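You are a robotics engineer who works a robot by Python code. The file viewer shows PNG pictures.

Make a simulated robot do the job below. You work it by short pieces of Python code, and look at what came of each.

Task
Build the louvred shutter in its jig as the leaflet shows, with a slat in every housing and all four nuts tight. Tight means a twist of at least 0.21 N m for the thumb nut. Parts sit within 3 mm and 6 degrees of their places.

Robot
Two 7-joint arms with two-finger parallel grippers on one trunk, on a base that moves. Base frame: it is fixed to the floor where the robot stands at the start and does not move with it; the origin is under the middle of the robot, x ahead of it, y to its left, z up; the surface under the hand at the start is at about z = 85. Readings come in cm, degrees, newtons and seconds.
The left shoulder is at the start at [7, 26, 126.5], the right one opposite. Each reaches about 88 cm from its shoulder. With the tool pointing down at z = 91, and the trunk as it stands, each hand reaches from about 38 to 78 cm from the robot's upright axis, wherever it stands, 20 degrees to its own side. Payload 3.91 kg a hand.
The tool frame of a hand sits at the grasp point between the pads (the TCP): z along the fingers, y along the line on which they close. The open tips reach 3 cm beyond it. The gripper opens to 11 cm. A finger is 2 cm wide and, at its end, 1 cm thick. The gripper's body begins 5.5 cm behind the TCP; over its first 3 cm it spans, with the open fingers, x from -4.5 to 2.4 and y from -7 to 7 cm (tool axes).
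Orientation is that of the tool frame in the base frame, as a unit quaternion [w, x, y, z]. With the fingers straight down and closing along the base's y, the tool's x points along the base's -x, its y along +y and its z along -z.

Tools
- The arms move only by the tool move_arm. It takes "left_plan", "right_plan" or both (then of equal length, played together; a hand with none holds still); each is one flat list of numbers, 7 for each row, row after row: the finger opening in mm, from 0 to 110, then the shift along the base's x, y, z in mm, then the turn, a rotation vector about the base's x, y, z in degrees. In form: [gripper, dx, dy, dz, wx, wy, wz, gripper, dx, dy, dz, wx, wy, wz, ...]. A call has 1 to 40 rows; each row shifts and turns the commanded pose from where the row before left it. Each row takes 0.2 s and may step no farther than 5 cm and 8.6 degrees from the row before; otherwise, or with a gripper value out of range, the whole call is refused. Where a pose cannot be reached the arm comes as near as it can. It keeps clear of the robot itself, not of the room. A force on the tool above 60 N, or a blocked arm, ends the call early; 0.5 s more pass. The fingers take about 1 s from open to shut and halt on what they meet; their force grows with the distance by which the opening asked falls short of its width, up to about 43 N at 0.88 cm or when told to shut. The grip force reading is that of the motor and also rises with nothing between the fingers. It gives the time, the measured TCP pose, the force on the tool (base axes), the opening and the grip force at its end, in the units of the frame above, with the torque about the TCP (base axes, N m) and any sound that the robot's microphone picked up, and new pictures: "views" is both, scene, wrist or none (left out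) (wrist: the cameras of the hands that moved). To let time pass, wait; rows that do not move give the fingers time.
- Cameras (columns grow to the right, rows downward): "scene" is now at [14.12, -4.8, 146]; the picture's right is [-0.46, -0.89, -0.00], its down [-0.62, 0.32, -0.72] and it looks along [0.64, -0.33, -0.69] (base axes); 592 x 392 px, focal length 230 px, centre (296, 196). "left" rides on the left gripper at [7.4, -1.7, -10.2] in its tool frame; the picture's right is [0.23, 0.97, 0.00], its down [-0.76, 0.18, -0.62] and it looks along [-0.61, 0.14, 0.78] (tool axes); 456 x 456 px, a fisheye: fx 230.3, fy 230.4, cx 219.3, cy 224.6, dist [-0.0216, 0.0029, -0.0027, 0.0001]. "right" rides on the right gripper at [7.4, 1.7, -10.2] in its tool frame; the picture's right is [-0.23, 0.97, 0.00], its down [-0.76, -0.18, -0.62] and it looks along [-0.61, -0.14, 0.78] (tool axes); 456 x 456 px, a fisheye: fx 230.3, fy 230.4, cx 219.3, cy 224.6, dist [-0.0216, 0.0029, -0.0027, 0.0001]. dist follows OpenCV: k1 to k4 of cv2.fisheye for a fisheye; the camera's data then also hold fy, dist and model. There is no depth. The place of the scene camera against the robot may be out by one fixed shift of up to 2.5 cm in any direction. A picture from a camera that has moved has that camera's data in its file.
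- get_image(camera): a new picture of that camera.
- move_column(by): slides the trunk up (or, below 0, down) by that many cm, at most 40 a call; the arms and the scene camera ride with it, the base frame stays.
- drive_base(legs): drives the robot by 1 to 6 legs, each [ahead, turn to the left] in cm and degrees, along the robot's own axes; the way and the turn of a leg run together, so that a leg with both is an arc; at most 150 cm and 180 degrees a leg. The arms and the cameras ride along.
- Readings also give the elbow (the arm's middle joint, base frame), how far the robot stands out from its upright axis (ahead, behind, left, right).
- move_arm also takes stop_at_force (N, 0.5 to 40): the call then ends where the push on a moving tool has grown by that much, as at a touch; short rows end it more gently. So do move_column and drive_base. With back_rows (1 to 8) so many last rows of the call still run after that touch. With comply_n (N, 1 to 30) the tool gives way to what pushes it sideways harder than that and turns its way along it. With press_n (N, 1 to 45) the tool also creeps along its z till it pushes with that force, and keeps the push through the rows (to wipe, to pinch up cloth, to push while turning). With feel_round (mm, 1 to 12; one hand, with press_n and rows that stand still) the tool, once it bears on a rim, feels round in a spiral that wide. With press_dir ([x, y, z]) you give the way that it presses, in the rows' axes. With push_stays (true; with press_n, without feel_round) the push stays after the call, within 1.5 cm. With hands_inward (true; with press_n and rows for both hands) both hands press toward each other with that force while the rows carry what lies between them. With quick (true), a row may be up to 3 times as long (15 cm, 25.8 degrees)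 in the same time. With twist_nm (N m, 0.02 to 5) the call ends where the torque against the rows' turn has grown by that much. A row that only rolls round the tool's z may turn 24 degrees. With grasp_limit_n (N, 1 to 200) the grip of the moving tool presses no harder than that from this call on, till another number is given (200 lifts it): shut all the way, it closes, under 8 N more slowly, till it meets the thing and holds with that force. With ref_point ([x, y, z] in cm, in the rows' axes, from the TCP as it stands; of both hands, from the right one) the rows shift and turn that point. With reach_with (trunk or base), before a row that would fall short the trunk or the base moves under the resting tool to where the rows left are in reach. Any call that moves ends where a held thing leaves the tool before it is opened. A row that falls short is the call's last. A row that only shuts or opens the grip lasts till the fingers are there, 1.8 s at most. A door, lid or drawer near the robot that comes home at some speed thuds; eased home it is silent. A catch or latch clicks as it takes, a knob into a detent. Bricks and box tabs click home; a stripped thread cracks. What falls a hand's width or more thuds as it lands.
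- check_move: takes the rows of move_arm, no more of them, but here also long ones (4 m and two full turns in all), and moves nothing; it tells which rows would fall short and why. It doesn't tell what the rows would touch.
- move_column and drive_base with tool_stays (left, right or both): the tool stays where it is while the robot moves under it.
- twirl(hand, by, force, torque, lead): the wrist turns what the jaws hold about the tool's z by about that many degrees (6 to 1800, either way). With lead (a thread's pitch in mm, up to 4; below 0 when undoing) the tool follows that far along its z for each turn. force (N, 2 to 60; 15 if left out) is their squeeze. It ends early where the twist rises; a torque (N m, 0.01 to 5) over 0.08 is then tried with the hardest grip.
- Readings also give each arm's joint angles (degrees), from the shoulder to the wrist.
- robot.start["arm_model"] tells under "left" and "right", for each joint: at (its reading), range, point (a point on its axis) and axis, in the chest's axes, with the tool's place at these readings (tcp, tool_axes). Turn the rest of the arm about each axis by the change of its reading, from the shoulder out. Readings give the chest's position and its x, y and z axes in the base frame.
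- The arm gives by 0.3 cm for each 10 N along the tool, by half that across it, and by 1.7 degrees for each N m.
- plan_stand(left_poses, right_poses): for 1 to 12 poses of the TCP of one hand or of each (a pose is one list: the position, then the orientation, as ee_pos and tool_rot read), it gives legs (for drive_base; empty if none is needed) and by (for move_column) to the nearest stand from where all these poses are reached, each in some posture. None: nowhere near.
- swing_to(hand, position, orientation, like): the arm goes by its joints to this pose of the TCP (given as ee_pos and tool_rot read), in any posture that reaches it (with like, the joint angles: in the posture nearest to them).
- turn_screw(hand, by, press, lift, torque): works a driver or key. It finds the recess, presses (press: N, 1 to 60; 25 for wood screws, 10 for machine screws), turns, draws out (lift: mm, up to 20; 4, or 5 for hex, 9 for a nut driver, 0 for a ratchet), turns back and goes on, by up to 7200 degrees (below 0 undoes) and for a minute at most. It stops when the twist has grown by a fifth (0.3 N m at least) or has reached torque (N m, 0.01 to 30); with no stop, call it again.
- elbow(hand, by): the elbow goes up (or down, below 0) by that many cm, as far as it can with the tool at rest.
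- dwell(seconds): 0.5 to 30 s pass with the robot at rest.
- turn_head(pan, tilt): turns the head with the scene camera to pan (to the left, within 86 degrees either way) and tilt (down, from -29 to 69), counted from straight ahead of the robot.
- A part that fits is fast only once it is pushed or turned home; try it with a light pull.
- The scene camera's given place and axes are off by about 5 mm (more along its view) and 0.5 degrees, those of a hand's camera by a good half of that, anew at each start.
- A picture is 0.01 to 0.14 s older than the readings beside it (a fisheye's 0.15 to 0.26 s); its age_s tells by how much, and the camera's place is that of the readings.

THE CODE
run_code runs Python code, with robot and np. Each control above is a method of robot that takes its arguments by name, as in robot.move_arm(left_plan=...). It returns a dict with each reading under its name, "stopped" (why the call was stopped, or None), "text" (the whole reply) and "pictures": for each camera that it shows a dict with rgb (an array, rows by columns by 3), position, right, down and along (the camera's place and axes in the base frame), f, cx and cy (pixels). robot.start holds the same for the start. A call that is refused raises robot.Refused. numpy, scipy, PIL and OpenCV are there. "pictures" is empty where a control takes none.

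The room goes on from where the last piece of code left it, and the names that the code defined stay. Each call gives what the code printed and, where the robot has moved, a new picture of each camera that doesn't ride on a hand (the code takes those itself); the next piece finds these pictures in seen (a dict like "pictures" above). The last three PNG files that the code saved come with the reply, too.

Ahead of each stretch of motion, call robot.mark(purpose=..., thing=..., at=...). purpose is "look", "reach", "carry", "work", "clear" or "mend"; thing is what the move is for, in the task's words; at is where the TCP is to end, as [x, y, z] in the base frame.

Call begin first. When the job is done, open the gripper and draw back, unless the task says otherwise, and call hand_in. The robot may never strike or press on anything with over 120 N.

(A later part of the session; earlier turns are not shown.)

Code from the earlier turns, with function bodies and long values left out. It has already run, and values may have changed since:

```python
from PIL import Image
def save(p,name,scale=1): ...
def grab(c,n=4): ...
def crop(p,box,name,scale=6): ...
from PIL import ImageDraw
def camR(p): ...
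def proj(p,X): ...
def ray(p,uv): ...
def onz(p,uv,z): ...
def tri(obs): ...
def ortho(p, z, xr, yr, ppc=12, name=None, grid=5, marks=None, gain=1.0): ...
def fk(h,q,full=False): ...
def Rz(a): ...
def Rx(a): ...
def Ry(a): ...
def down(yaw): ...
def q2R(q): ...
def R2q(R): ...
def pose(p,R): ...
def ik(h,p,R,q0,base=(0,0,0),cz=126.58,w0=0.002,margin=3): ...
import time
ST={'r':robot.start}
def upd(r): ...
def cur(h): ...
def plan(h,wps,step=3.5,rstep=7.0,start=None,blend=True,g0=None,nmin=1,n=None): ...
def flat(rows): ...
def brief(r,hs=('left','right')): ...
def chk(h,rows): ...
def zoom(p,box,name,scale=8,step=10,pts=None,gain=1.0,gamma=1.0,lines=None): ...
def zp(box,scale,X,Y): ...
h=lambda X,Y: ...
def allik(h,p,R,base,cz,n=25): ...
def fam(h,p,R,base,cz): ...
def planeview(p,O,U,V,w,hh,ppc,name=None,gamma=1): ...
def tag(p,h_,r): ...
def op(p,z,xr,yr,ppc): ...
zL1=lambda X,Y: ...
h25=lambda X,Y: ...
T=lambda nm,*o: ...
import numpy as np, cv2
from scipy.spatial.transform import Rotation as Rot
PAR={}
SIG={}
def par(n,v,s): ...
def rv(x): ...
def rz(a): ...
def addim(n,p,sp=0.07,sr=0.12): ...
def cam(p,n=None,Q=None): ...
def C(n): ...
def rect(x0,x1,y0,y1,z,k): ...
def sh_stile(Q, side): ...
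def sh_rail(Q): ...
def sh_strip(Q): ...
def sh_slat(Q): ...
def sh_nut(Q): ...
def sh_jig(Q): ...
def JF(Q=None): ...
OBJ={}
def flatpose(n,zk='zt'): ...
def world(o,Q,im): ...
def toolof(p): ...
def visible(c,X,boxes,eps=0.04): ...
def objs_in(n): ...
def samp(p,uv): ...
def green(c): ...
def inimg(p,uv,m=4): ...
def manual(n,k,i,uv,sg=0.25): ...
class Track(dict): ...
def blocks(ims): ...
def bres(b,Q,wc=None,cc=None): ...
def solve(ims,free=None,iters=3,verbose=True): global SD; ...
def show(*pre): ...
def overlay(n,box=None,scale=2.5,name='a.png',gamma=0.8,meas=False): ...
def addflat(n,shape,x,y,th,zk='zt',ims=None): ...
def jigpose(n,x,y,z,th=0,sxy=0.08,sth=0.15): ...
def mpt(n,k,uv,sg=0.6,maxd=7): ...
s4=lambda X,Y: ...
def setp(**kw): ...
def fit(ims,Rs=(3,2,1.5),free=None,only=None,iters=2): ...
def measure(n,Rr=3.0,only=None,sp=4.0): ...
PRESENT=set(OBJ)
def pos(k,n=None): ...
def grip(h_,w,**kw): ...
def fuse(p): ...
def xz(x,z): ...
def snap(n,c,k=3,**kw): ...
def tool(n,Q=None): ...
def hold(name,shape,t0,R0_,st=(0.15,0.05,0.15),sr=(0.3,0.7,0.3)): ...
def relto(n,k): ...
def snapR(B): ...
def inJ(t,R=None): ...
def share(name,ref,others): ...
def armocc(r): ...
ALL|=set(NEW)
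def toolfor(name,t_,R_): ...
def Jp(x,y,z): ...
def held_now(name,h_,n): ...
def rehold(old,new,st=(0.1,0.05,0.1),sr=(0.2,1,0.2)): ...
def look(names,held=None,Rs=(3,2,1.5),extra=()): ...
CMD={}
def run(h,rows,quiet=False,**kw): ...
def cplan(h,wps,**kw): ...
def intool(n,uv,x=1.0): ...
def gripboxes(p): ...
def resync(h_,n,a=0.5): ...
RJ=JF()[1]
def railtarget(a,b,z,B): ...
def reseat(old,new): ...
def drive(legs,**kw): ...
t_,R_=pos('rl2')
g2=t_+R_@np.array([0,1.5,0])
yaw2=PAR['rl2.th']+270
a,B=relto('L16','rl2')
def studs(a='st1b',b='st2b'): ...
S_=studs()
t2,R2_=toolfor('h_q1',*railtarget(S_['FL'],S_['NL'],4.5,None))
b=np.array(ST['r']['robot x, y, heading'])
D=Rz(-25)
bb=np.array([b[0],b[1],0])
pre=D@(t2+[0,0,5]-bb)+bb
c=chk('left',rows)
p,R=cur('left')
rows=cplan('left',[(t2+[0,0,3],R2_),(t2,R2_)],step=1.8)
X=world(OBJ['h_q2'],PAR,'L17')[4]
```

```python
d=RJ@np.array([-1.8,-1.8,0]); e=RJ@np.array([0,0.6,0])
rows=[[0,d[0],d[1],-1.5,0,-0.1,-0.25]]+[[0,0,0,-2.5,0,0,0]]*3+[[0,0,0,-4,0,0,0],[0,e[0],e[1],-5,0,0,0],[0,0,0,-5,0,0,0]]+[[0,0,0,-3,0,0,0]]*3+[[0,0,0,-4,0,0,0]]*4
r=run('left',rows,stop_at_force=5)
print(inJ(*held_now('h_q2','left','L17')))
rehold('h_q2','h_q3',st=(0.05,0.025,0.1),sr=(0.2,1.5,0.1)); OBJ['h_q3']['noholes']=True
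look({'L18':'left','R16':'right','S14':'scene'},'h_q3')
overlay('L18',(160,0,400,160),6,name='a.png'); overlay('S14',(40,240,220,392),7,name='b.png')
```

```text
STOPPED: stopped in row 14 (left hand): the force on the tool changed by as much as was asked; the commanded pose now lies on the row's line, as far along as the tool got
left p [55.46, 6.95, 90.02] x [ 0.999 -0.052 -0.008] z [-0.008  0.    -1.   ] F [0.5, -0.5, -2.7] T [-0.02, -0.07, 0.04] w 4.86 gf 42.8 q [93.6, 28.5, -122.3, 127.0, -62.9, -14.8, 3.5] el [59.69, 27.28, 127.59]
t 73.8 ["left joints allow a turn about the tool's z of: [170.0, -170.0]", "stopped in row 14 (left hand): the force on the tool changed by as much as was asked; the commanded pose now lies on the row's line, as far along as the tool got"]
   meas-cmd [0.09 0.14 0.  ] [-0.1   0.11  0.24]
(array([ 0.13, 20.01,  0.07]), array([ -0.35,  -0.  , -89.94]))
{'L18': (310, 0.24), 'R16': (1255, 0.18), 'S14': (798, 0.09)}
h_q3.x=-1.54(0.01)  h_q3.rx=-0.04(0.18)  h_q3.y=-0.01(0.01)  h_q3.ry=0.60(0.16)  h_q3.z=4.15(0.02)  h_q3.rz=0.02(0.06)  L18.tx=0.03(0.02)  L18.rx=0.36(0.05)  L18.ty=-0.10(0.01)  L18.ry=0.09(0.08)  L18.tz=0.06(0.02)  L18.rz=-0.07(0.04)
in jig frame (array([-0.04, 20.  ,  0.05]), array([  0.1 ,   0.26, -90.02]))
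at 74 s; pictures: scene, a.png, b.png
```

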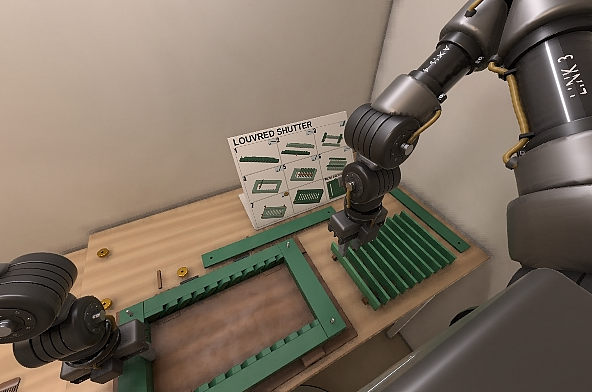

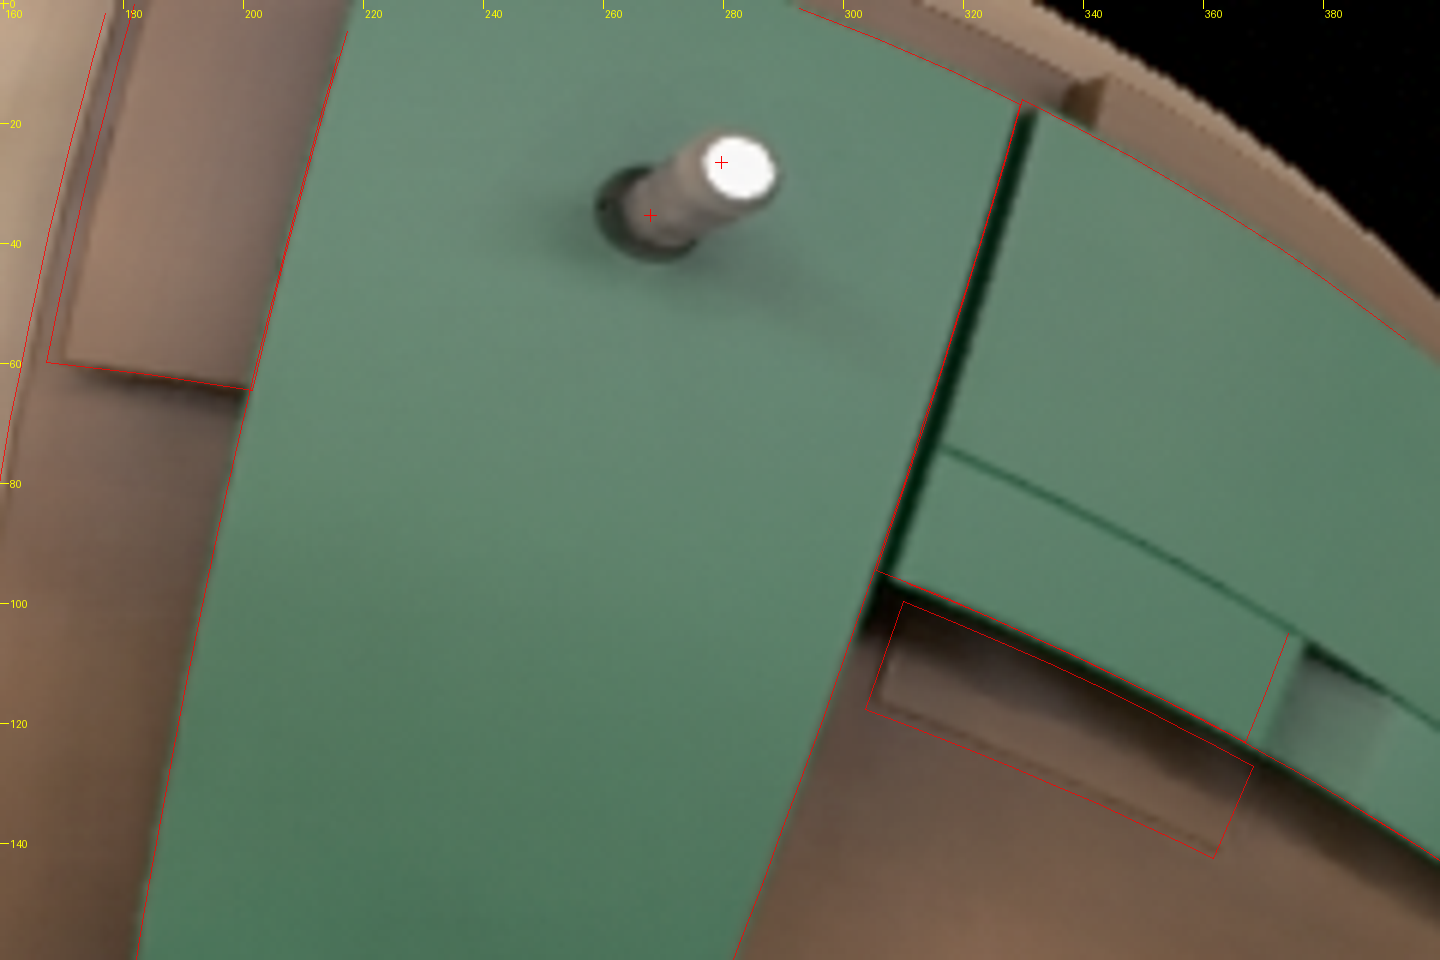

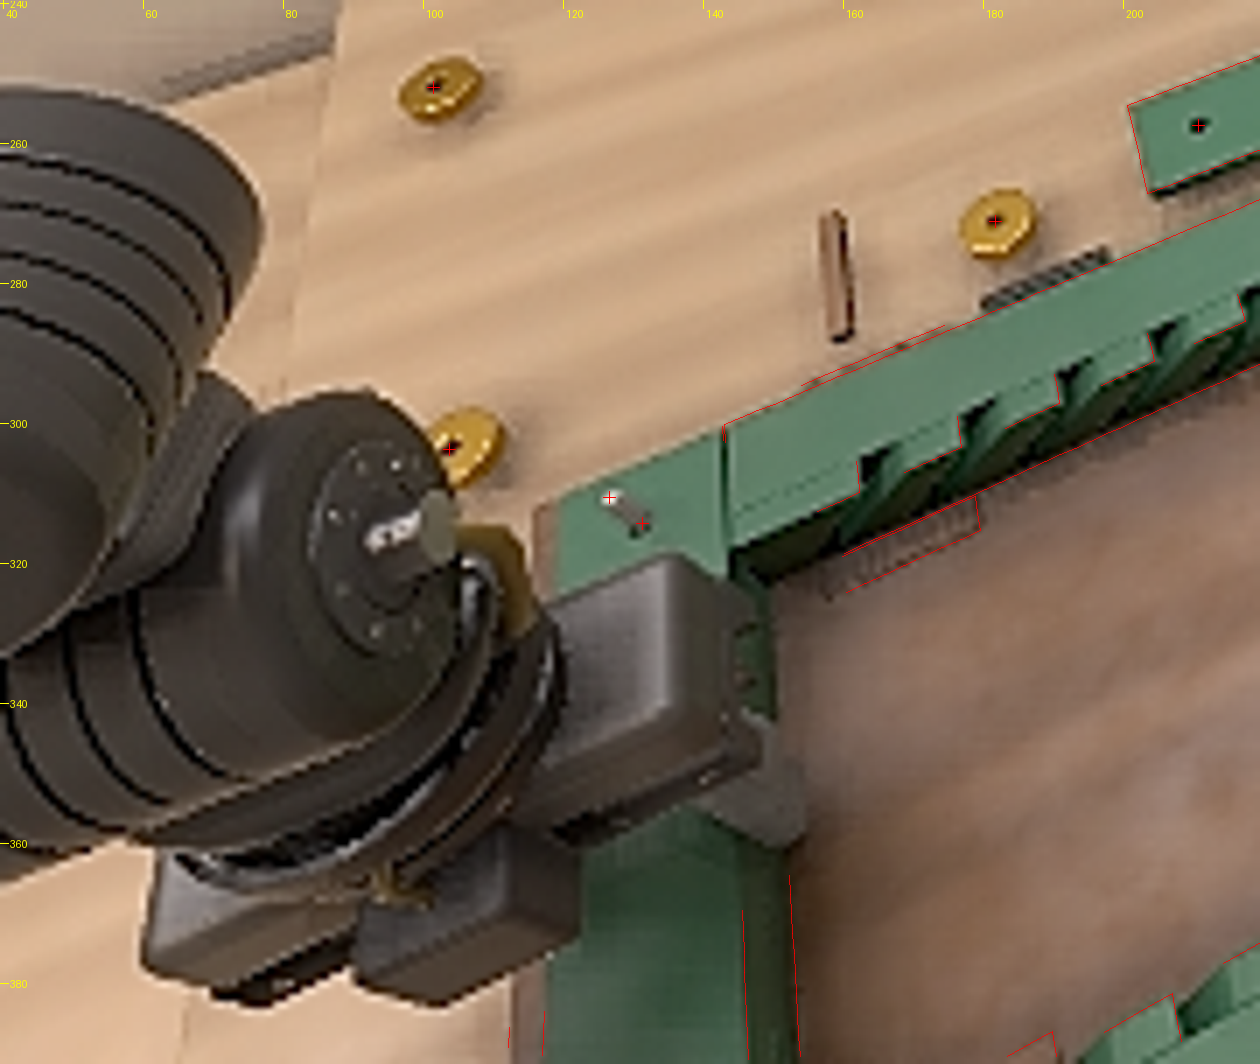

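```python
robot.mark(purpose='clear',thing='second rail',at=[54,12,107])
r=grip('left',64,quiet=True); p=CMD['left'][0]
rows=cplan('left',[(p+[0,0,4.5],None,64),((54,12,97),down(177),30)])
chk('left',rows); r=run('left',rows)
PRESENT.discard('h_q3')
OBJ['rl2p']=dict(shape=sh_rail,pose=jigpose('rl2p',lambda Q:0,lambda Q:Q['sy']/2,lambda Q:0,90,0.12,0.4),ims=set(),noholes=True); PRESENT.add('rl2p')
def face(n,side,y0,y1,ppc=70,gamma=0.6,k=None):
    t_,R_=pos(k or ('st1' if side>0 else 'st2b')); O=t_+R_@np.array([-side*PAR['Ws']/2,y0,4.0])
    im=planeview(C(n),O,-R_[:,1],(0,0,-1),y0-y1,4.5,ppc,gamma=gamma)
    I=Image.fromarray(im); d=ImageDraw.Draw(I,'RGBA')
    for y in range(int(np.ceil(y1)),int(y0)+1): u=(y0-y)*ppc; d.line([(u,0),(u,8)],fill=(255,255,0,255)); d.text((u+2,8),str(y),fill=(255,255,0,255))
    for z in (0,3.4): d.line([(0,(4-z)*ppc),(I.width,(4-z)*ppc)],fill=(255,0,0,110))
    d.text((5,I.height-14),n,fill=(255,255,0,255))
    return np.array(I)
Image.fromarray(np.vstack([face('L6',1,10,-10),face('L5',1,10,-10),face('R14',-1,3,-17),face('L15',1,10,-10,k='st1b')])).save('a.png')
```

```text
check: every row is in reach
left p [53.89, 12.34, 96.9] x [ 0.999 -0.044 -0.004] z [-0.004 -0.002 -1.   ] F [-0.5, -0.1, 0.2] T [0.03, 0.0, 0.01] w 3.0 gf 0.0 q [104.0, 39.5, -120.5, 137.8, -67.3, -7.9, 3.9] el [55.94, 33.77, 132.93]
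t 75.8 ["left joints allow a turn about the tool's z of: [170.0, -170.0]"]
   meas-cmd [-0.11  0.34 -0.1 ] [-0.11  0.23  0.48]
at 76 s; pictures: scene, a.png
```

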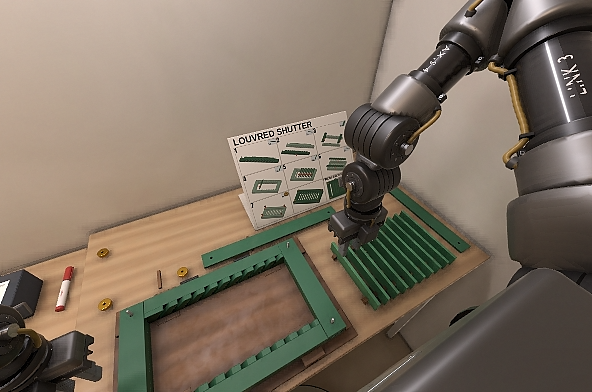

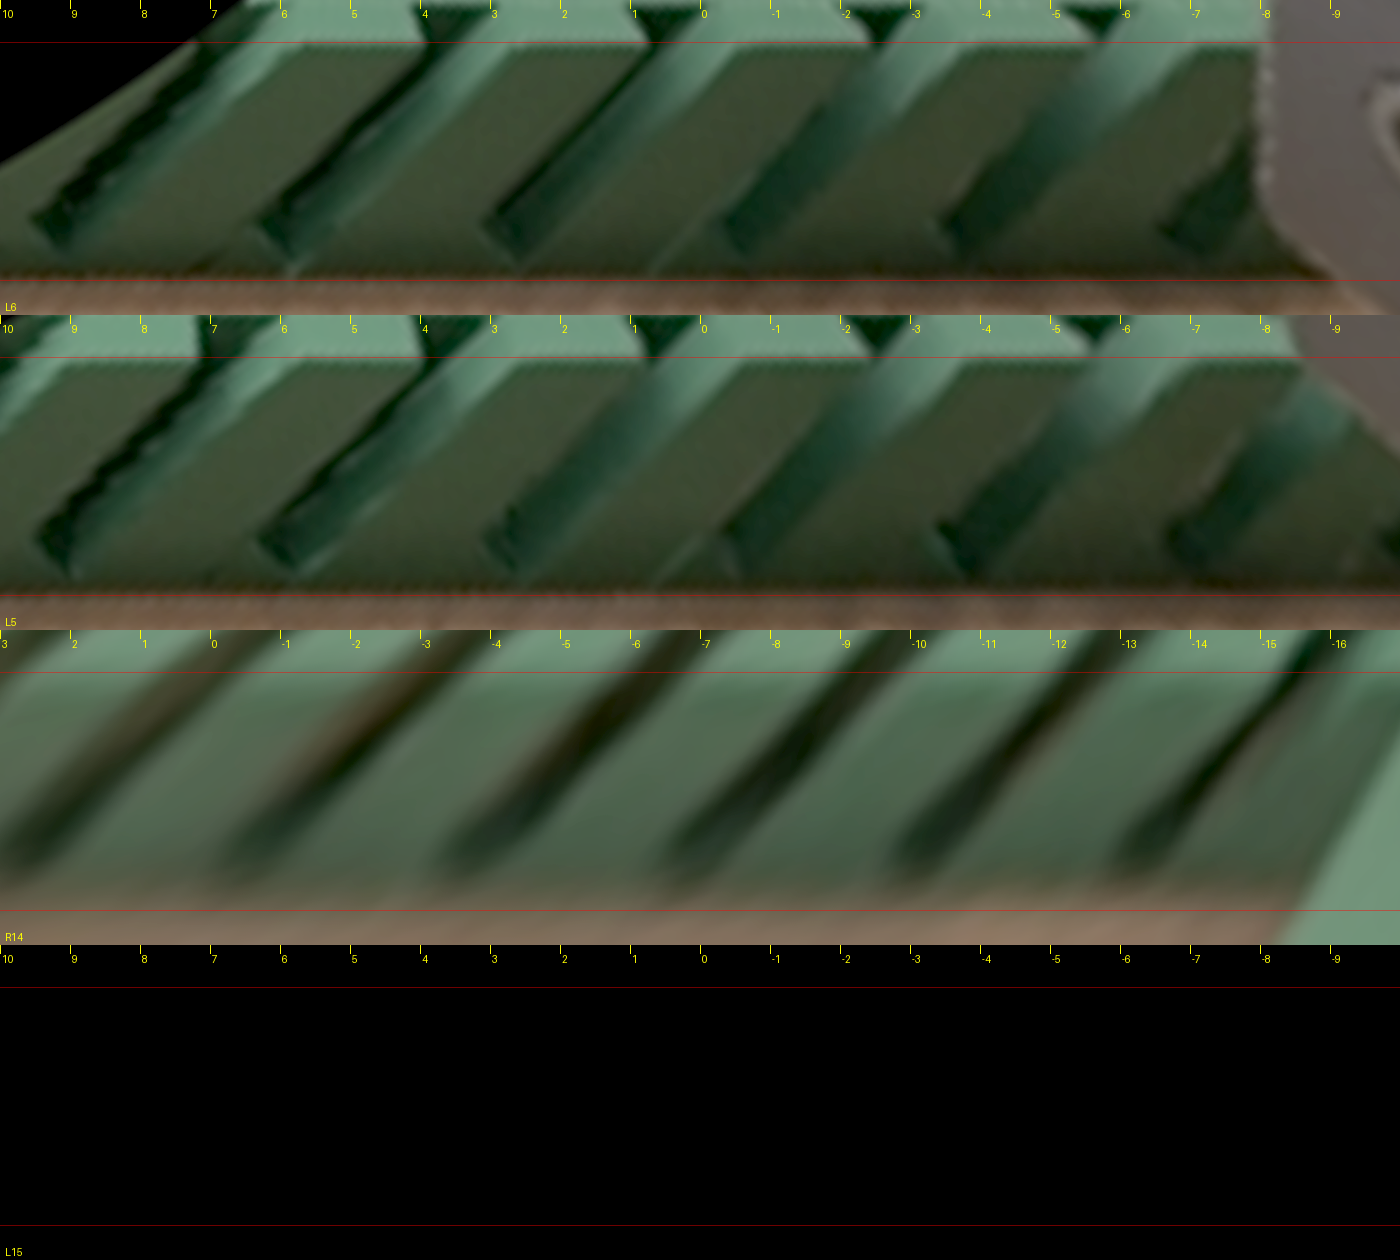

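```python
for k,v,s in [('ang',42.5,3),('sw',0.93,.15),('yc',14.45,.3)]: par(k,v,s)
setp(Hs=3.4,Hl=1.7,Ws=4.5,Ls=45.0,lap=5.0,pitch=3.2,sy=40.0,sx=22.5,Lr=27.0,Lc=45.0,Wc=4.5)
for k in ('Hs','Hl','Ws','Ls','lap','pitch','sy','sx','Lr','Lc','Wc'): SIG[k]=0.004
def sh_stile(Q,side,seam=False):
    W=Q['Ws']/2; L=Q['Ls']/2; H=Q['Hs']; l=L-Q['lap']; hl=Q['Hl']; E=[]; s=side; d=W-Q['hd']
    E+=[((-s*W,-l,H),(-s*W,l,H),'g')]
    for e in (1,-1):
        E+=[((-W,e*l,H),(W,e*l,H),'g'),((-W,e*L,hl),(W,e*L,hl),'g'),((-W,e*l,hl),(-W,e*L,hl),'g'),((W,e*l,hl),(W,e*L,hl),'g')]
        for x in (-W,W): E+=[((x,e*L,0),(x,e*L,hl),'g'),((x,e*l,hl),(x,e*l,H),'g')]
        E+=[((-W,e*L,0),(W,e*L,0),'gb')]
    if seam: E=E[:1]+[(a,a,k) for a,b,k in E[1:]]
    E+=[((-W,-L,0),(-W,L,0),'gb'),((W,-L,0),(W,L,0),'gb')]
    prev=l; a=np.radians(Q['ang']); ta=np.tan(a); m=Q['sw']/2/np.cos(a); E2=[]
    for i in range(10):
        y=Q['yc']-i*Q['pitch']-H/2*ta
        E+=[((s*W,prev,H),(s*W,y+m,H),'g'),((s*d,y+m,H),(s*W,y+m,H),'m')]
        prev=y-m
        E2+=[((s*W,y+m+0.2*ta,H-0.2),(s*W,y+m+2.3*ta,H-2.3),'g'),((s*W,y-m+0.1*ta,H-0.1),(s*W,y-m+1.8*ta,H-1.8),'g')]
    E+=[((s*W,prev,H),(s*W,-l,H),'g')]+E2
    B=[((-W,-l,0),(W,l,H)),((-W,-L,0),(W,L,hl))]
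    P=[((0,e*Q['sy']/2,Q['Hstud']),'stud',0.25) for e in (1,-1)]
    return E,B,P
def sh_rail_p(Q):
    E,B,P=sh_rail(Q); W=Q['Wr']/2; H=Q['Hs']; l=Q['Lr']/2-Q['Ws']-0.3
    E[0]=((-W,-l,H),(-W,l,H),'g'); E[1]=((W,-l,H),(W,l,H),'g')
    return E,B,P
for k in ('rl1p','rl2p'): OBJ[k]['shape']=sh_rail_p
OBJ['st1b']['shape']=lambda Q:sh_stile(Q,-1,True); OBJ['st2b']['shape']=lambda Q:sh_stile(Q,1,True)
ALL-={'L18','R16','S14','R12','R13','L12','L13','S10','S11','R4','R5','R6','R7','S4','S5','S6','S7'}
t0=time.time(); fit(ALL,(1.5,1.2)); print(time.time()-t0)
show(''); show('left','right','st1b','st2b','rl1p')
# seam line of the housings' back wall, on the stile held close to the camera
for n,k in (('L4','h_st'),('L5','h_st5'),('L9','h_st9')):
    t_,R_=pos(k,n); im=planeview(C(n),t_+R_@np.array([0,0,3.4])+R_[:,1]*9.5,R_[:,0],-R_[:,1],2.6,8,100).astype(float)[...,1]
    rows_=[j for j in range(800) if 0.2<((9.5-j/100)-13.58)%3.2<1.6]; pr=im[rows_].mean(0); j=80+np.argmin(pr[80:140]-np.convolve(pr,np.ones(31)/31,'same')[80:140]); print(n,'seam x',(j+.5)/100,'front edge',(200+np.argmax(abs(np.gradient(planeview(C(n),t_+R_@np.array([0,0,3.4])+R_[:,1]*9.5,R_[:,0],-R_[:,1],2.6,8,100).astype(float)[rows_].mean(0)[:,0]))[200:250])+.5)/100)
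overlay('L6',(330,90,456,300),6,name='a.png',gamma=0.55)
```

```text
{'L3': (501, 0.14), 'S3': (813, 0.08), 'L14': (416, 0.16), 'S8': (1109, 0.09), 'R2': (879, 0.16), 'L5': (261, 0.14), 'R15': (1223, 0.14), 'S12': (875, 0.09), 'L2': (488, 0.15), 'L9': (247, 0.15), 'L4': (389, 0.16), 'L15': (202, 0.21), 'R14': (1215, 0.13), 'L7': (252, 0.19), 'R3': (857, 0.17), 'L0': (365, 0.22), 'L11': (497, 0.14), 'R0': (916, 0.15), 'R8': (864, 0.17), 'R11': (688, 0.18), 'L10': (485, 0.13), 'R9': (653, 0.14), 'L17': (549, 0.18), 'R1': (686, 0.13), 'R10': (357, 0.17), 'S9': (832, 0.09), 'L1': (283, 0.15), 'S1': (996, 0.12), 'L16': (93, 0.1), 'S2': (1256, 0.09), 'L6': (257, 0.17), 'S13': (801, 0.1), 'L8': (249, 0.19)}
18.613638401031494
zt=84.95(0.04)  zj=85.86(0.03)  Jx=52.88(0.02)  Jy=-12.94(0.02)  Jth=-3.11(0.03)  Ws=4.50(0.00)  Ls=45.00(0.00)  Hs=3.40(0.00)  Hl=1.70(0.00)  lap=5.00(0.00)  hd=1.23(0.20)  h0=12.85(1.00)  pitch=3.20(0.00)  mouth=1.40(0.30)  sy=40.00(0.00)  sx=22.50(0.00)  Hstud=5.59(0.04)  Wr=4.88(0.01)  Lr=27.00(0.00)  Wc=4.50(0.00)  Lc=45.00(0.00)  Hc=0.80(0.20)  Lsl=20.19(0.01)  Tsl=0.78(0.00)  Wsl=3.49(0.03)  Dn=2.70(0.20)  Hn=1.40(0.02)  jX=15.53(0.01)  jY=25.02(0.01)  bo0=13.62(0.02)  bo1=15.33(0.01)  by0=11.07(0.01)  by1=15.94(0.02)  bh=0.98(0.01)  be0=9.06(0.01)  be1=13.47(0.02)  bey0=22.63(0.02)  bey1=24.50(0.01)  bi0=7.55(0.01)  bi1=8.87(0.02)  bih=0.22(0.02)  zs1=86.56(0.04)  zs2=85.79(0.05)  zsl=88.97(0.04)  ang=43.16(0.16)  sw=0.96(0.01)  yc=14.52(0.01)
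left.tx=0.15(0.01)  left.rx=0.01(0.04)  left.ty=-0.24(0.02)  left.ry=-0.02(0.03)  left.tz=0.07(0.03)  left.rz=0.25(0.03)  right.tx=-0.02(0.02)  right.rx=-0.16(0.05)  right.ty=0.37(0.03)  right.ry=0.15(0.04)  right.tz=-0.14(0.03)  right.rz=0.15(0.04)  rl1p.x=0.11(0.01)  rl1p.y=-0.06(0.01)  rl1p.th=0.31(0.09)  st1b.x=0.02(0.01)  st1b.y=0.04(0.01)  st1b.th=0.10(0.03)  st2b.x=0.00(0.01)  st2b.y=-0.04(0.02)  st2b.th=0.15(0.04)
L4 seam x 1.055 front edge 2.255
L5 seam x 1.045 front edge 2.245
L9 seam x 1.035 front edge 2.245
at 76 s; pictures: a.png
```

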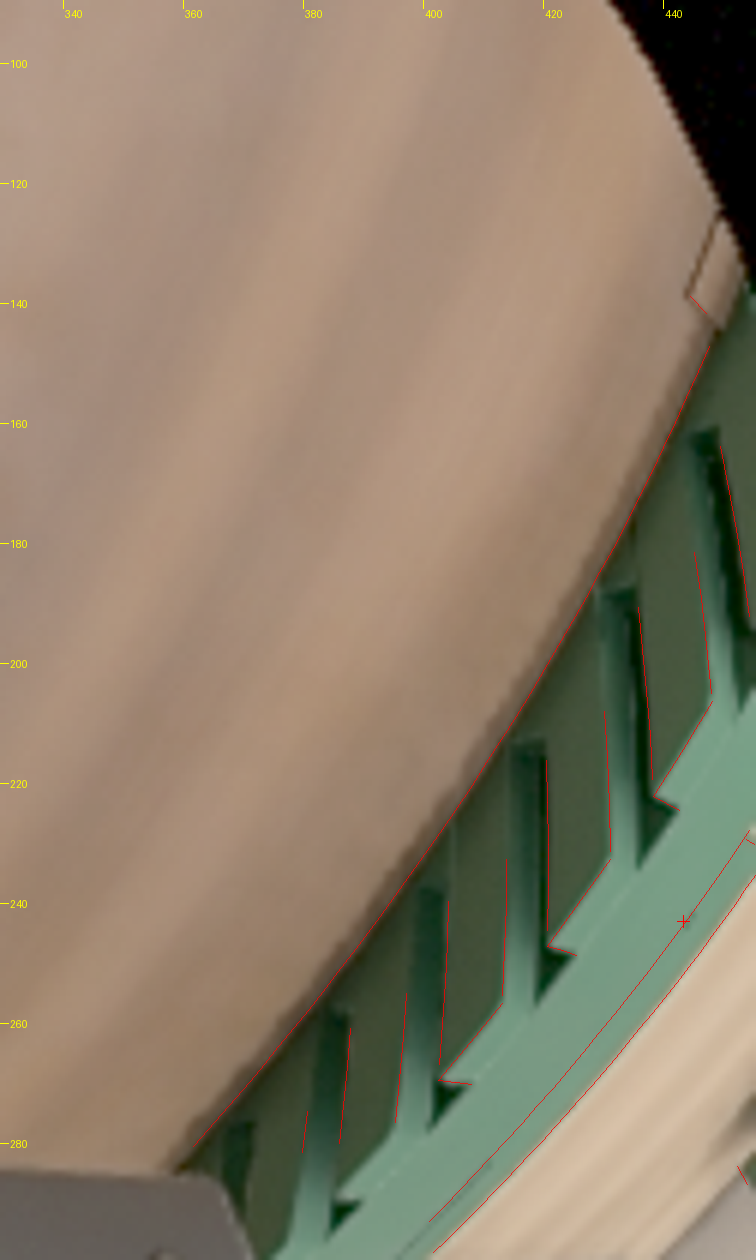

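```python
setp(hd=1.2); SIG['hd']=0.005
def column(by,**kw):
    z0={h_:cur(h_)[0][2] for h_ in CMD}; r=upd(robot.move_column(by=by,**kw)); print(r['stopped'],r['chest position'],r['trunk travel left (down, up)'])
    for h_ in CMD:
        if kw.get('tool_stays') not in (h_,'both'): CMD[h_][0]=CMD[h_][0]+[0,0,by]
        e=cur(h_)[0]-CMD[h_][0]; er=np.degrees(Rot.from_matrix(cur(h_)[1]@CMD[h_][1].T).as_rotvec()); print(h_,np.round(cur(h_)[0],2),'meas-cmd',np.round(e,2),np.round(er,2))
    return r
s0=np.array([PAR['sl0.x'],PAR['sl0.y'],0]); ys=180+PAR['sl0.th']
robot.mark(purpose='reach',thing='first slat',at=list(s0+[0,0,90.45]))
r=column(10)
CMD['right']=[cur('right')[0],rv([-0.25,-0.2,-0.1])@cur('right')[1]]
rows=cplan('right',[(s0+[0.3,0.6,101],down(ys),20),(s0+[0,0,95],down(ys),20)])
c=chk('right',rows)
if 'every row' in c['text']: r=run('right',rows)
```

```text
None [16.33, -12.6, 136.97] [-88.0, 6.0]
right [ 49.49 -42.66 111.83] meas-cmd [ 1.15  2.97 -1.17] [0.36 0.45 0.3 ]
left [ 54.1   12.29 106.88] meas-cmd [ 0.1   0.29 -0.12] [0.01 0.34 0.48]
check: every row is in reach
right p [48.09, -45.29, 94.95] x [ 0.999 -0.052 -0.002] z [-0.002  0.002 -1.   ] F [0.0, -0.7, 0.7] T [0.0, -0.01, -0.01] w 1.97 gf 0.1 q [85.6, 47.0, -126.3, 129.6, -59.3, -26.4, -13.5] el [48.46, -65.87, 133.14]
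t 79.7 ["right joints allow a turn about the tool's z of: [180.0, -160.0]"]
   meas-cmd [-0.06 -0.02 -0.05] [0.12 0.11 0.01]
at 80 s; pictures: scene
```

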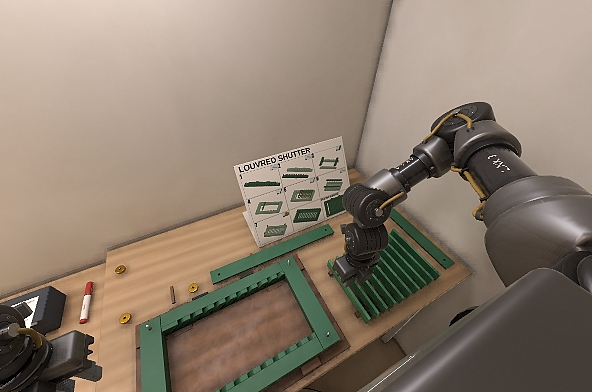

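```python
reseat('st1b','st1c'); reseat('st2b','st2c')
look({'R17':'right','L19':'left','S15':'scene'},extra=('st1c','st2c','rl2p'))
fit(['R17','R14','R15','R11','R9','R10','L19','S15'],(1.2,),free=lambda k:k.startswith(('sl','R17.','st1c','st2c','L19.','S15.','rl2p','zsl')))
show('sl','zsl','R17.','st1c','st2c')
overlay('R17',name='a.png'); overlay('L19',name='b.png')
```

```text
{'R17': (1180, 0.16), 'L19': (787, 0.24), 'S15': (669, 0.1)}
rl2p.x=-0.13(0.02)  rl2p.y=0.12(0.02)  rl2p.th=0.05(0.12)  st1c.x=0.06(0.01)  st1c.y=0.05(0.02)  st1c.th=0.13(0.04)  st2c.x=0.01(0.01)  st2c.y=-0.02(0.02)  st2c.th=0.14(0.05)  R17.tx=0.06(0.02)  R17.rx=-0.04(0.02)  R17.ty=0.12(0.01)  R17.ry=-0.04(0.05)  R17.tz=0.01(0.01)  R17.rz=0.02(0.02)
{'R17': (1170, 0.16), 'R14': (1210, 0.12), 'R15': (1224, 0.13), 'R11': (688, 0.19), 'R9': (648, 0.15), 'R10': (357, 0.17), 'L19': (773, 0.24), 'S15': (653, 0.1)}
zsl=88.97(0.00)  sl0.x=48.15(0.01)  sl0.y=-45.26(0.01)  sl0.th=-3.07(0.06)  sl1.x=47.96(0.01)  sl1.y=-48.36(0.01)  sl1.th=-3.09(0.05)  sl2.x=47.77(0.01)  sl2.y=-51.46(0.00)  sl2.th=-3.11(0.04)  sl3.x=47.60(0.01)  sl3.y=-54.57(0.00)  sl3.th=-3.08(0.05)  sl4.x=47.44(0.01)  sl4.y=-57.67(0.00)  sl4.th=-3.02(0.05)  sl5.x=47.26(0.01)  sl5.y=-60.76(0.00)  sl5.th=-2.96(0.05)  sl6.x=47.09(0.01)  sl6.y=-63.87(0.01)  sl6.th=-3.01(0.05)  sl7.x=46.92(0.01)  sl7.y=-66.97(0.01)  sl7.th=-3.08(0.06)  sl8.x=46.83(0.03)  sl8.y=-70.08(0.01)  sl8.th=-3.14(0.15)  sl9.x=46.64(0.03)  sl9.y=-73.13(0.03)  sl9.th=-2.95(0.25)  st1c.x=0.06(0.01)  st1c.y=0.04(0.02)  st1c.th=0.13(0.04)  st2c.x=0.02(0.01)  st2c.y=-0.02(0.02)  st2c.th=0.14(0.05)  R17.tx=0.06(0.02)  R17.rx=-0.04(0.02)  R17.ty=0.12(0.01)  R17.ry=-0.06(0.05)  R17.tz=0.02(0.01)  R17.rz=0.01(0.02)
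at 80 s; pictures: a.png, b.png
```

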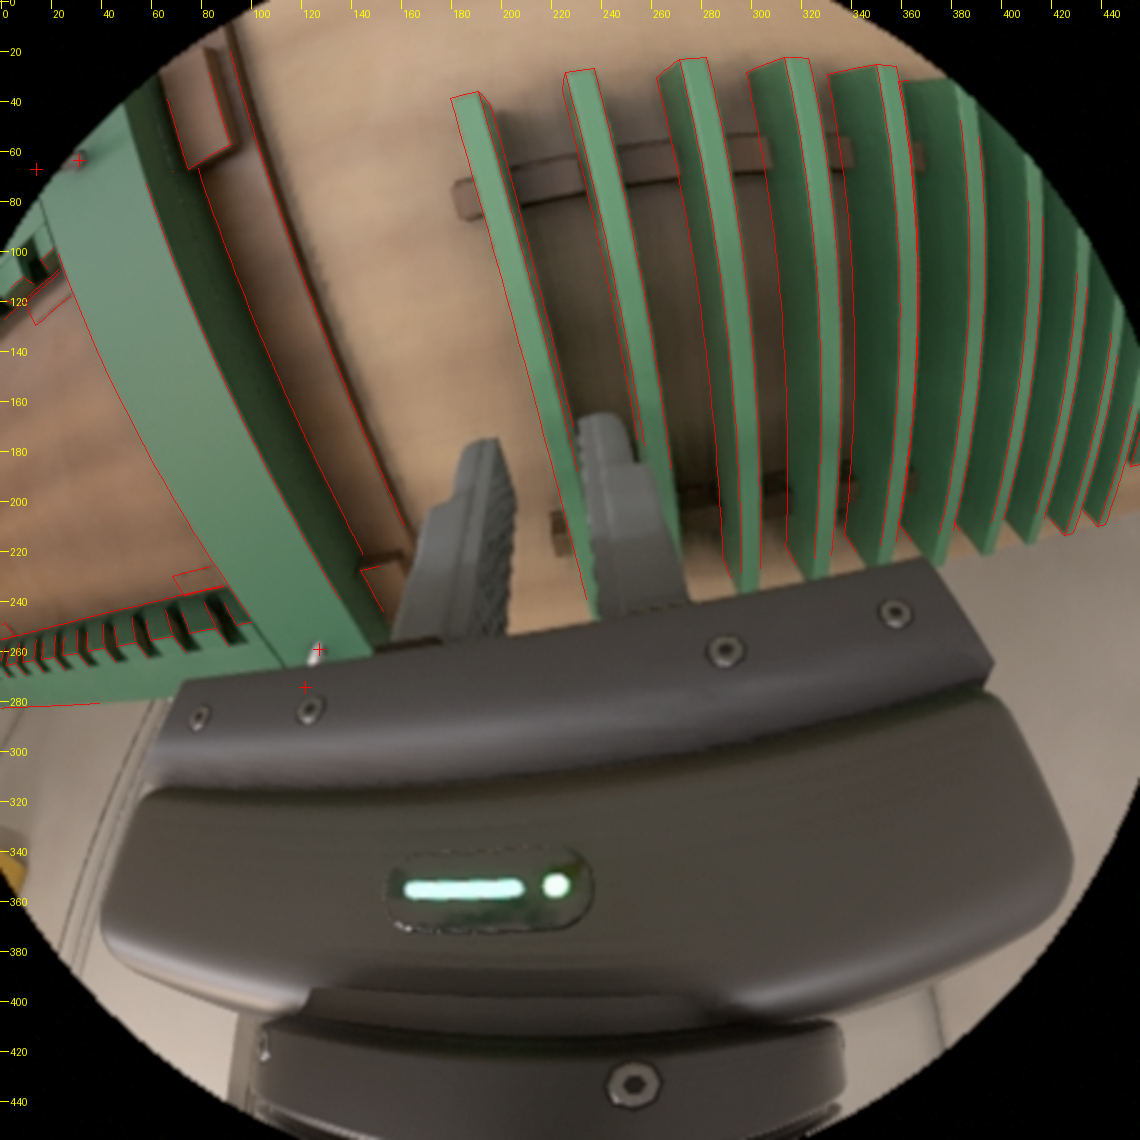

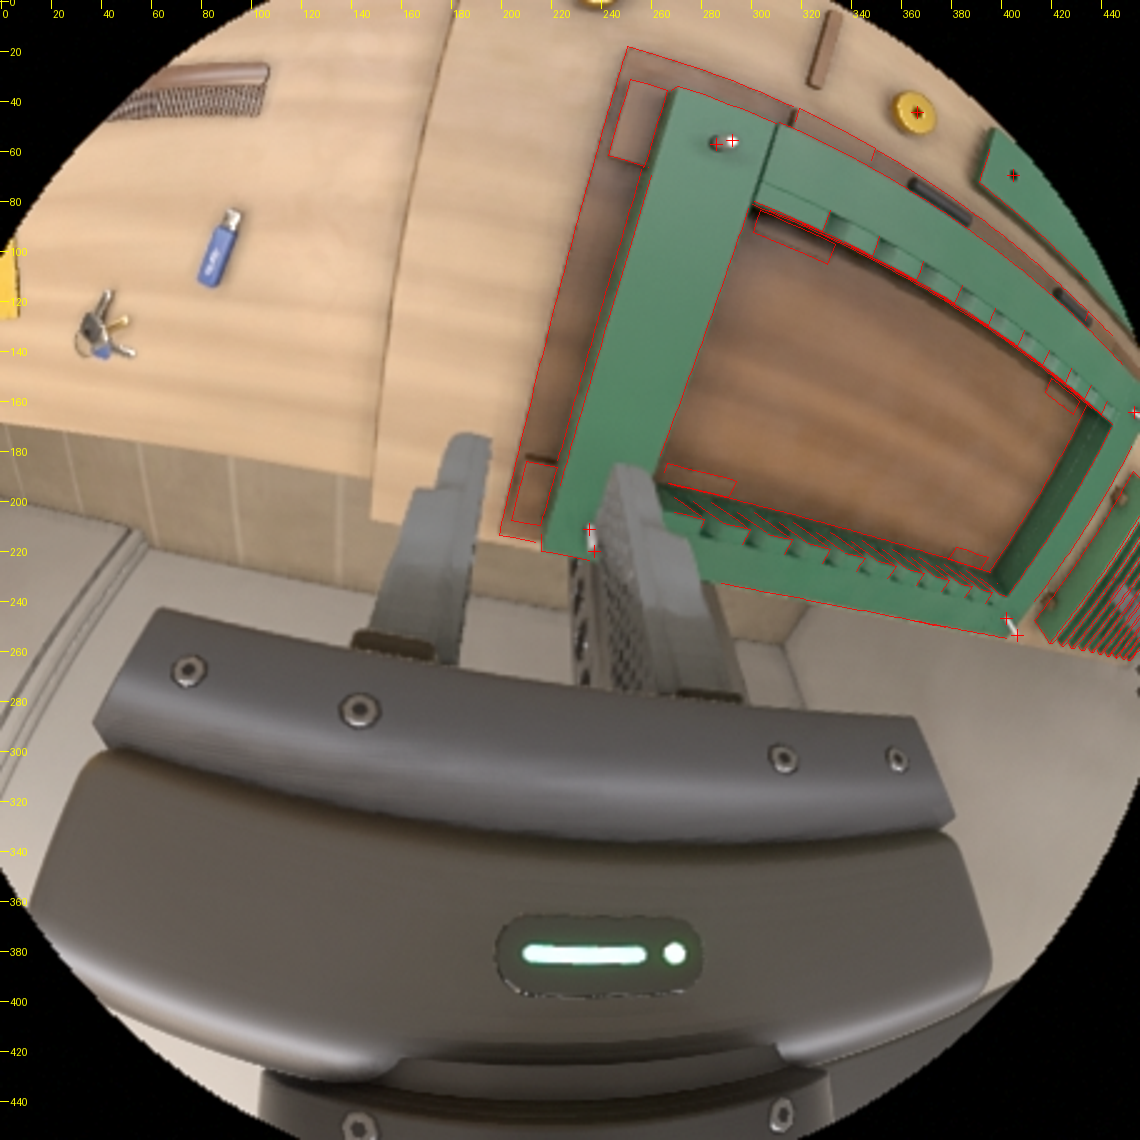

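```python
STL=['st1c','st2c']
def housing(i):
    (tf,Rf),(tn,Rn)=pos(STL[0]),pos(STL[1]); y=PAR['yc']-i*PAR['pitch']
    F=tf+Rf@np.array([-1.05,y,1.7]); N=tn+Rn@np.array([1.05,y,1.7]); x=(F-N)/np.linalg.norm(F-N)
    R=rz(np.degrees(np.arctan2(x[1],x[0])))@Rx(PAR['ang'])   # slat axes: x along, y = upper normal, z = up the slot
    return (F+N)/2+R[:,2]*(PAR['Wsl']-1.2/np.cos(np.radians(PAR['ang']))),R
def slatpose(i,s,n=0,x=0):
    t,R=housing(i); return t+R@np.array([x,n,s]),R
def slaterr(i,t_,R_):
    t,R=housing(i); out=[]
    for e in (1,-1): out.append(R.T@(t_+R_@np.array([e*10.1,0,-PAR['Wsl']])-t)-[e*10.1,0,-PAR['Wsl']])
    return 'far (x,n,s) %s near %s rot %s'%(np.round(out[0],2),np.round(out[1],2),np.round(np.degrees(Rot.from_matrix(R.T@R_).as_rotvec()),2))
CNT={'n':20}
def nxt():
    CNT['n']+=1; return CNT['n']
def slat_grip(j,depth=1.5):
    k='sl%d'%j; t_,R_=pos(k); g=t_+[0,0,3-depth]; Rg=down(180+PAR[k+'.th'])
    return g,Rg
def slat_taken(j):
    k='sl%d'%j; PRESENT.discard(k); n='R%d'%nxt(); snap(n,'right'); a,B=relto(n,k); nm='h_s%d'%j
    hold(nm,sh_slat,[a[0],0,a[2]],snapR(B),st=(0.1,0.025,0.1),sr=(0.3,0.3,0.12)); OBJ[nm]['ims'].add(n)
    fit([n],(4,2.5,1.5),free=lambda q:q.startswith((n+'.',nm+'.'))); show(n+'.',nm+'.'); return n,nm
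def slat_carry(i,nm,s=5.2):
    p,R=CMD['right']; t1,R1_=toolfor(nm,*slatpose(i,s)); t0_,_=toolfor(nm,*slatpose(i,s+2.6))
    mid=np.array([t0_[0],min(t0_[1]-2.5,-29.0) if t0_[1]>-29 else t0_[1]-2.5,max(t0_[2]+1.8,98.0)])
    wps=[(p+[0,0,4.6],None),(np.array([p[0]+0.8,p[1]+3,98.0]),Rx(3)@R)]
    if t0_[1]>-26: wps+=[(np.array([t0_[0],t0_[1]-4,98.0]),Rx(-4)@R1_)]
    else: wps+=[(np.array([t0_[0],min(t0_[1]-2,p[1]+0.85*(t0_[1]-p[1])),98.0]),Rx(-3)@R1_)]
    wps+=[(t0_,R1_),(t1,R1_)]
    return cplan('right',wps,step=4.0,rstep=7.5)
resync('right','R17')
g,Rg=slat_grip(0)
rows=cplan('right',[(g,Rg,20)],step=2.0)
r=run('right',np.vstack([rows,[[0,0,0,0,0,0,0]]]))
n,nm=slat_taken(0)
overlay(n,(100,0,340,260),4.5,name='a.png')
rows=slat_carry(0,nm); c=chk('right',rows); print(len(rows),toolfor(nm,*slatpose(0,5.2))[0])
```

```text
right p [48.08, -45.22, 90.38] x [ 0.999 -0.054 -0.002] z [-0.002  0.002 -1.   ] F [0.4, -1.0, 0.2] T [0.03, -0.01, 0.0] w 0.68 gf 43.2 q [76.0, 47.2, -122.3, 122.3, -56.6, -29.7, -20.8] el [47.21, -65.75, 128.85]
t 81.3 ["right joints allow a turn about the tool's z of: [190.0, -150.0]"]
   meas-cmd [-0.07  0.04 -0.09] [ 0.12  0.11 -0.02]
{'R21': (881, 0.18)}
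R21.tx=0.06(0.01)  R21.rx=-0.02(0.02)  R21.ty=0.04(0.01)  R21.ry=-0.08(0.04)  R21.tz=0.01(0.01)  R21.rz=0.10(0.02)  h_s0.x=0.02(0.02)  h_s0.rx=-0.04(0.24)  h_s0.y=-0.02(0.01)  h_s0.ry=-0.22(0.28)  h_s0.z=1.64(0.08)  h_s0.rz=-0.02(0.08)
check: every row is in reach
14 [53.34584046 -4.37878353 93.8802964 ]
at 81 s; pictures: scene, a.png
```

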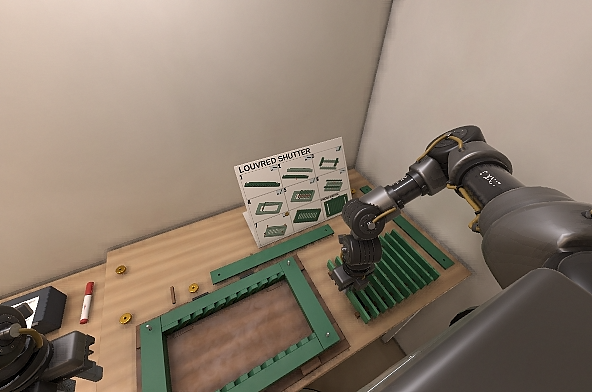

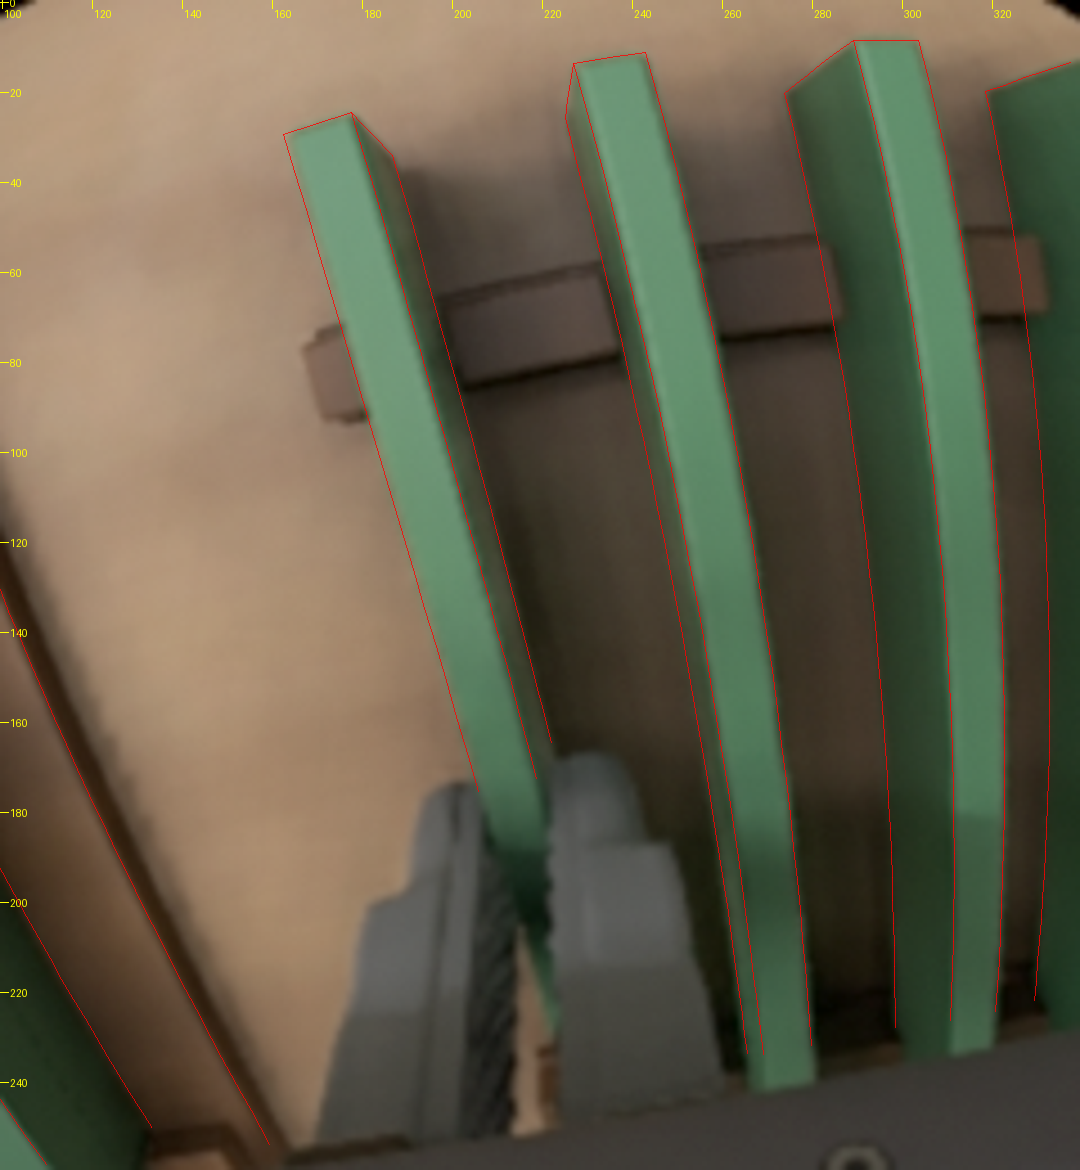

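```python
SIG[nm+'.z']=0.02; SIG[nm+'.ry']=0.1; fit([n],(1.5,),free=lambda q:q.startswith((n+'.',nm+'.'))); show(nm+'.')
def slat_look(i,nm,pic=True):
    new=nm+'b'; rehold(nm,new,st=(0.03,0.025,0.03),sr=(0.3,0.3,0.12)); k=nxt()
    look({'R%d'%k:'right','L%d'%k:'left','S%d'%k:'scene'},new)
    print(slaterr(i,*pos(new,'R%d'%k)))
    return k,new
rows=slat_carry(0,nm)
robot.mark(purpose='carry',thing='first slat',at=list(toolfor(nm,*slatpose(0,0))[0]))
r=run('right',rows)
k,nm=slat_look(0,nm)
overlay('R%d'%k,(60,0,360,260),4.5,name='a.png'); overlay('L%d'%k,(240,40,420,260),6,name='b.png')
```

```text
{'R21': (881, 0.18)}
h_s0.x=-0.04(0.01)  h_s0.rx=0.02(0.24)  h_s0.y=-0.00(0.01)  h_s0.ry=-0.04(0.10)  h_s0.z=1.46(0.02)  h_s0.rz=0.01(0.08)
right p [53.14, -4.18, 93.95] x [ 0.999 -0.054  0.   ] z [ 0.037  0.685 -0.727] F [0.2, -0.2, -0.2] T [-0.01, 0.01, 0.03] w 0.67 gf 43.0 q [61.5, 12.5, -103.9, 103.4, -28.5, -23.1, -22.3] el [54.59, -45.64, 118.31]
t 84.7 ["right joints allow a turn about the tool's z of: [220.0, -170.0]"]
   meas-cmd [-0.27  0.06  0.19] [ 0.18  0.02 -0.12]
{'R22': (230, 0.21), 'L22': (654, 0.26), 'S22': (342, 0.13)}
h_s0b.x=-0.06(0.01)  h_s0b.rx=-0.06(0.24)  h_s0b.y=-0.02(0.01)  h_s0b.ry=0.04(0.12)  h_s0b.z=1.41(0.02)  h_s0b.rz=-0.05(0.07)  R22.tx=0.16(0.01)  R22.rx=0.00(0.05)  R22.ty=0.13(0.01)  R22.ry=0.06(0.05)  R22.tz=-0.02(0.02)  R22.rz=0.04(0.04)
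in jig frame (array([-0.07,  9.88,  7.08]), array([4.323e+01, 3.000e-02, 9.000e-02]))
far (x,n,s) [-0.09  0.28  5.27] near [-0.09  0.3   5.26] rot [ 0.07 -0.02 -0.07]
at 85 s; pictures: scene, a.png, b.png
```

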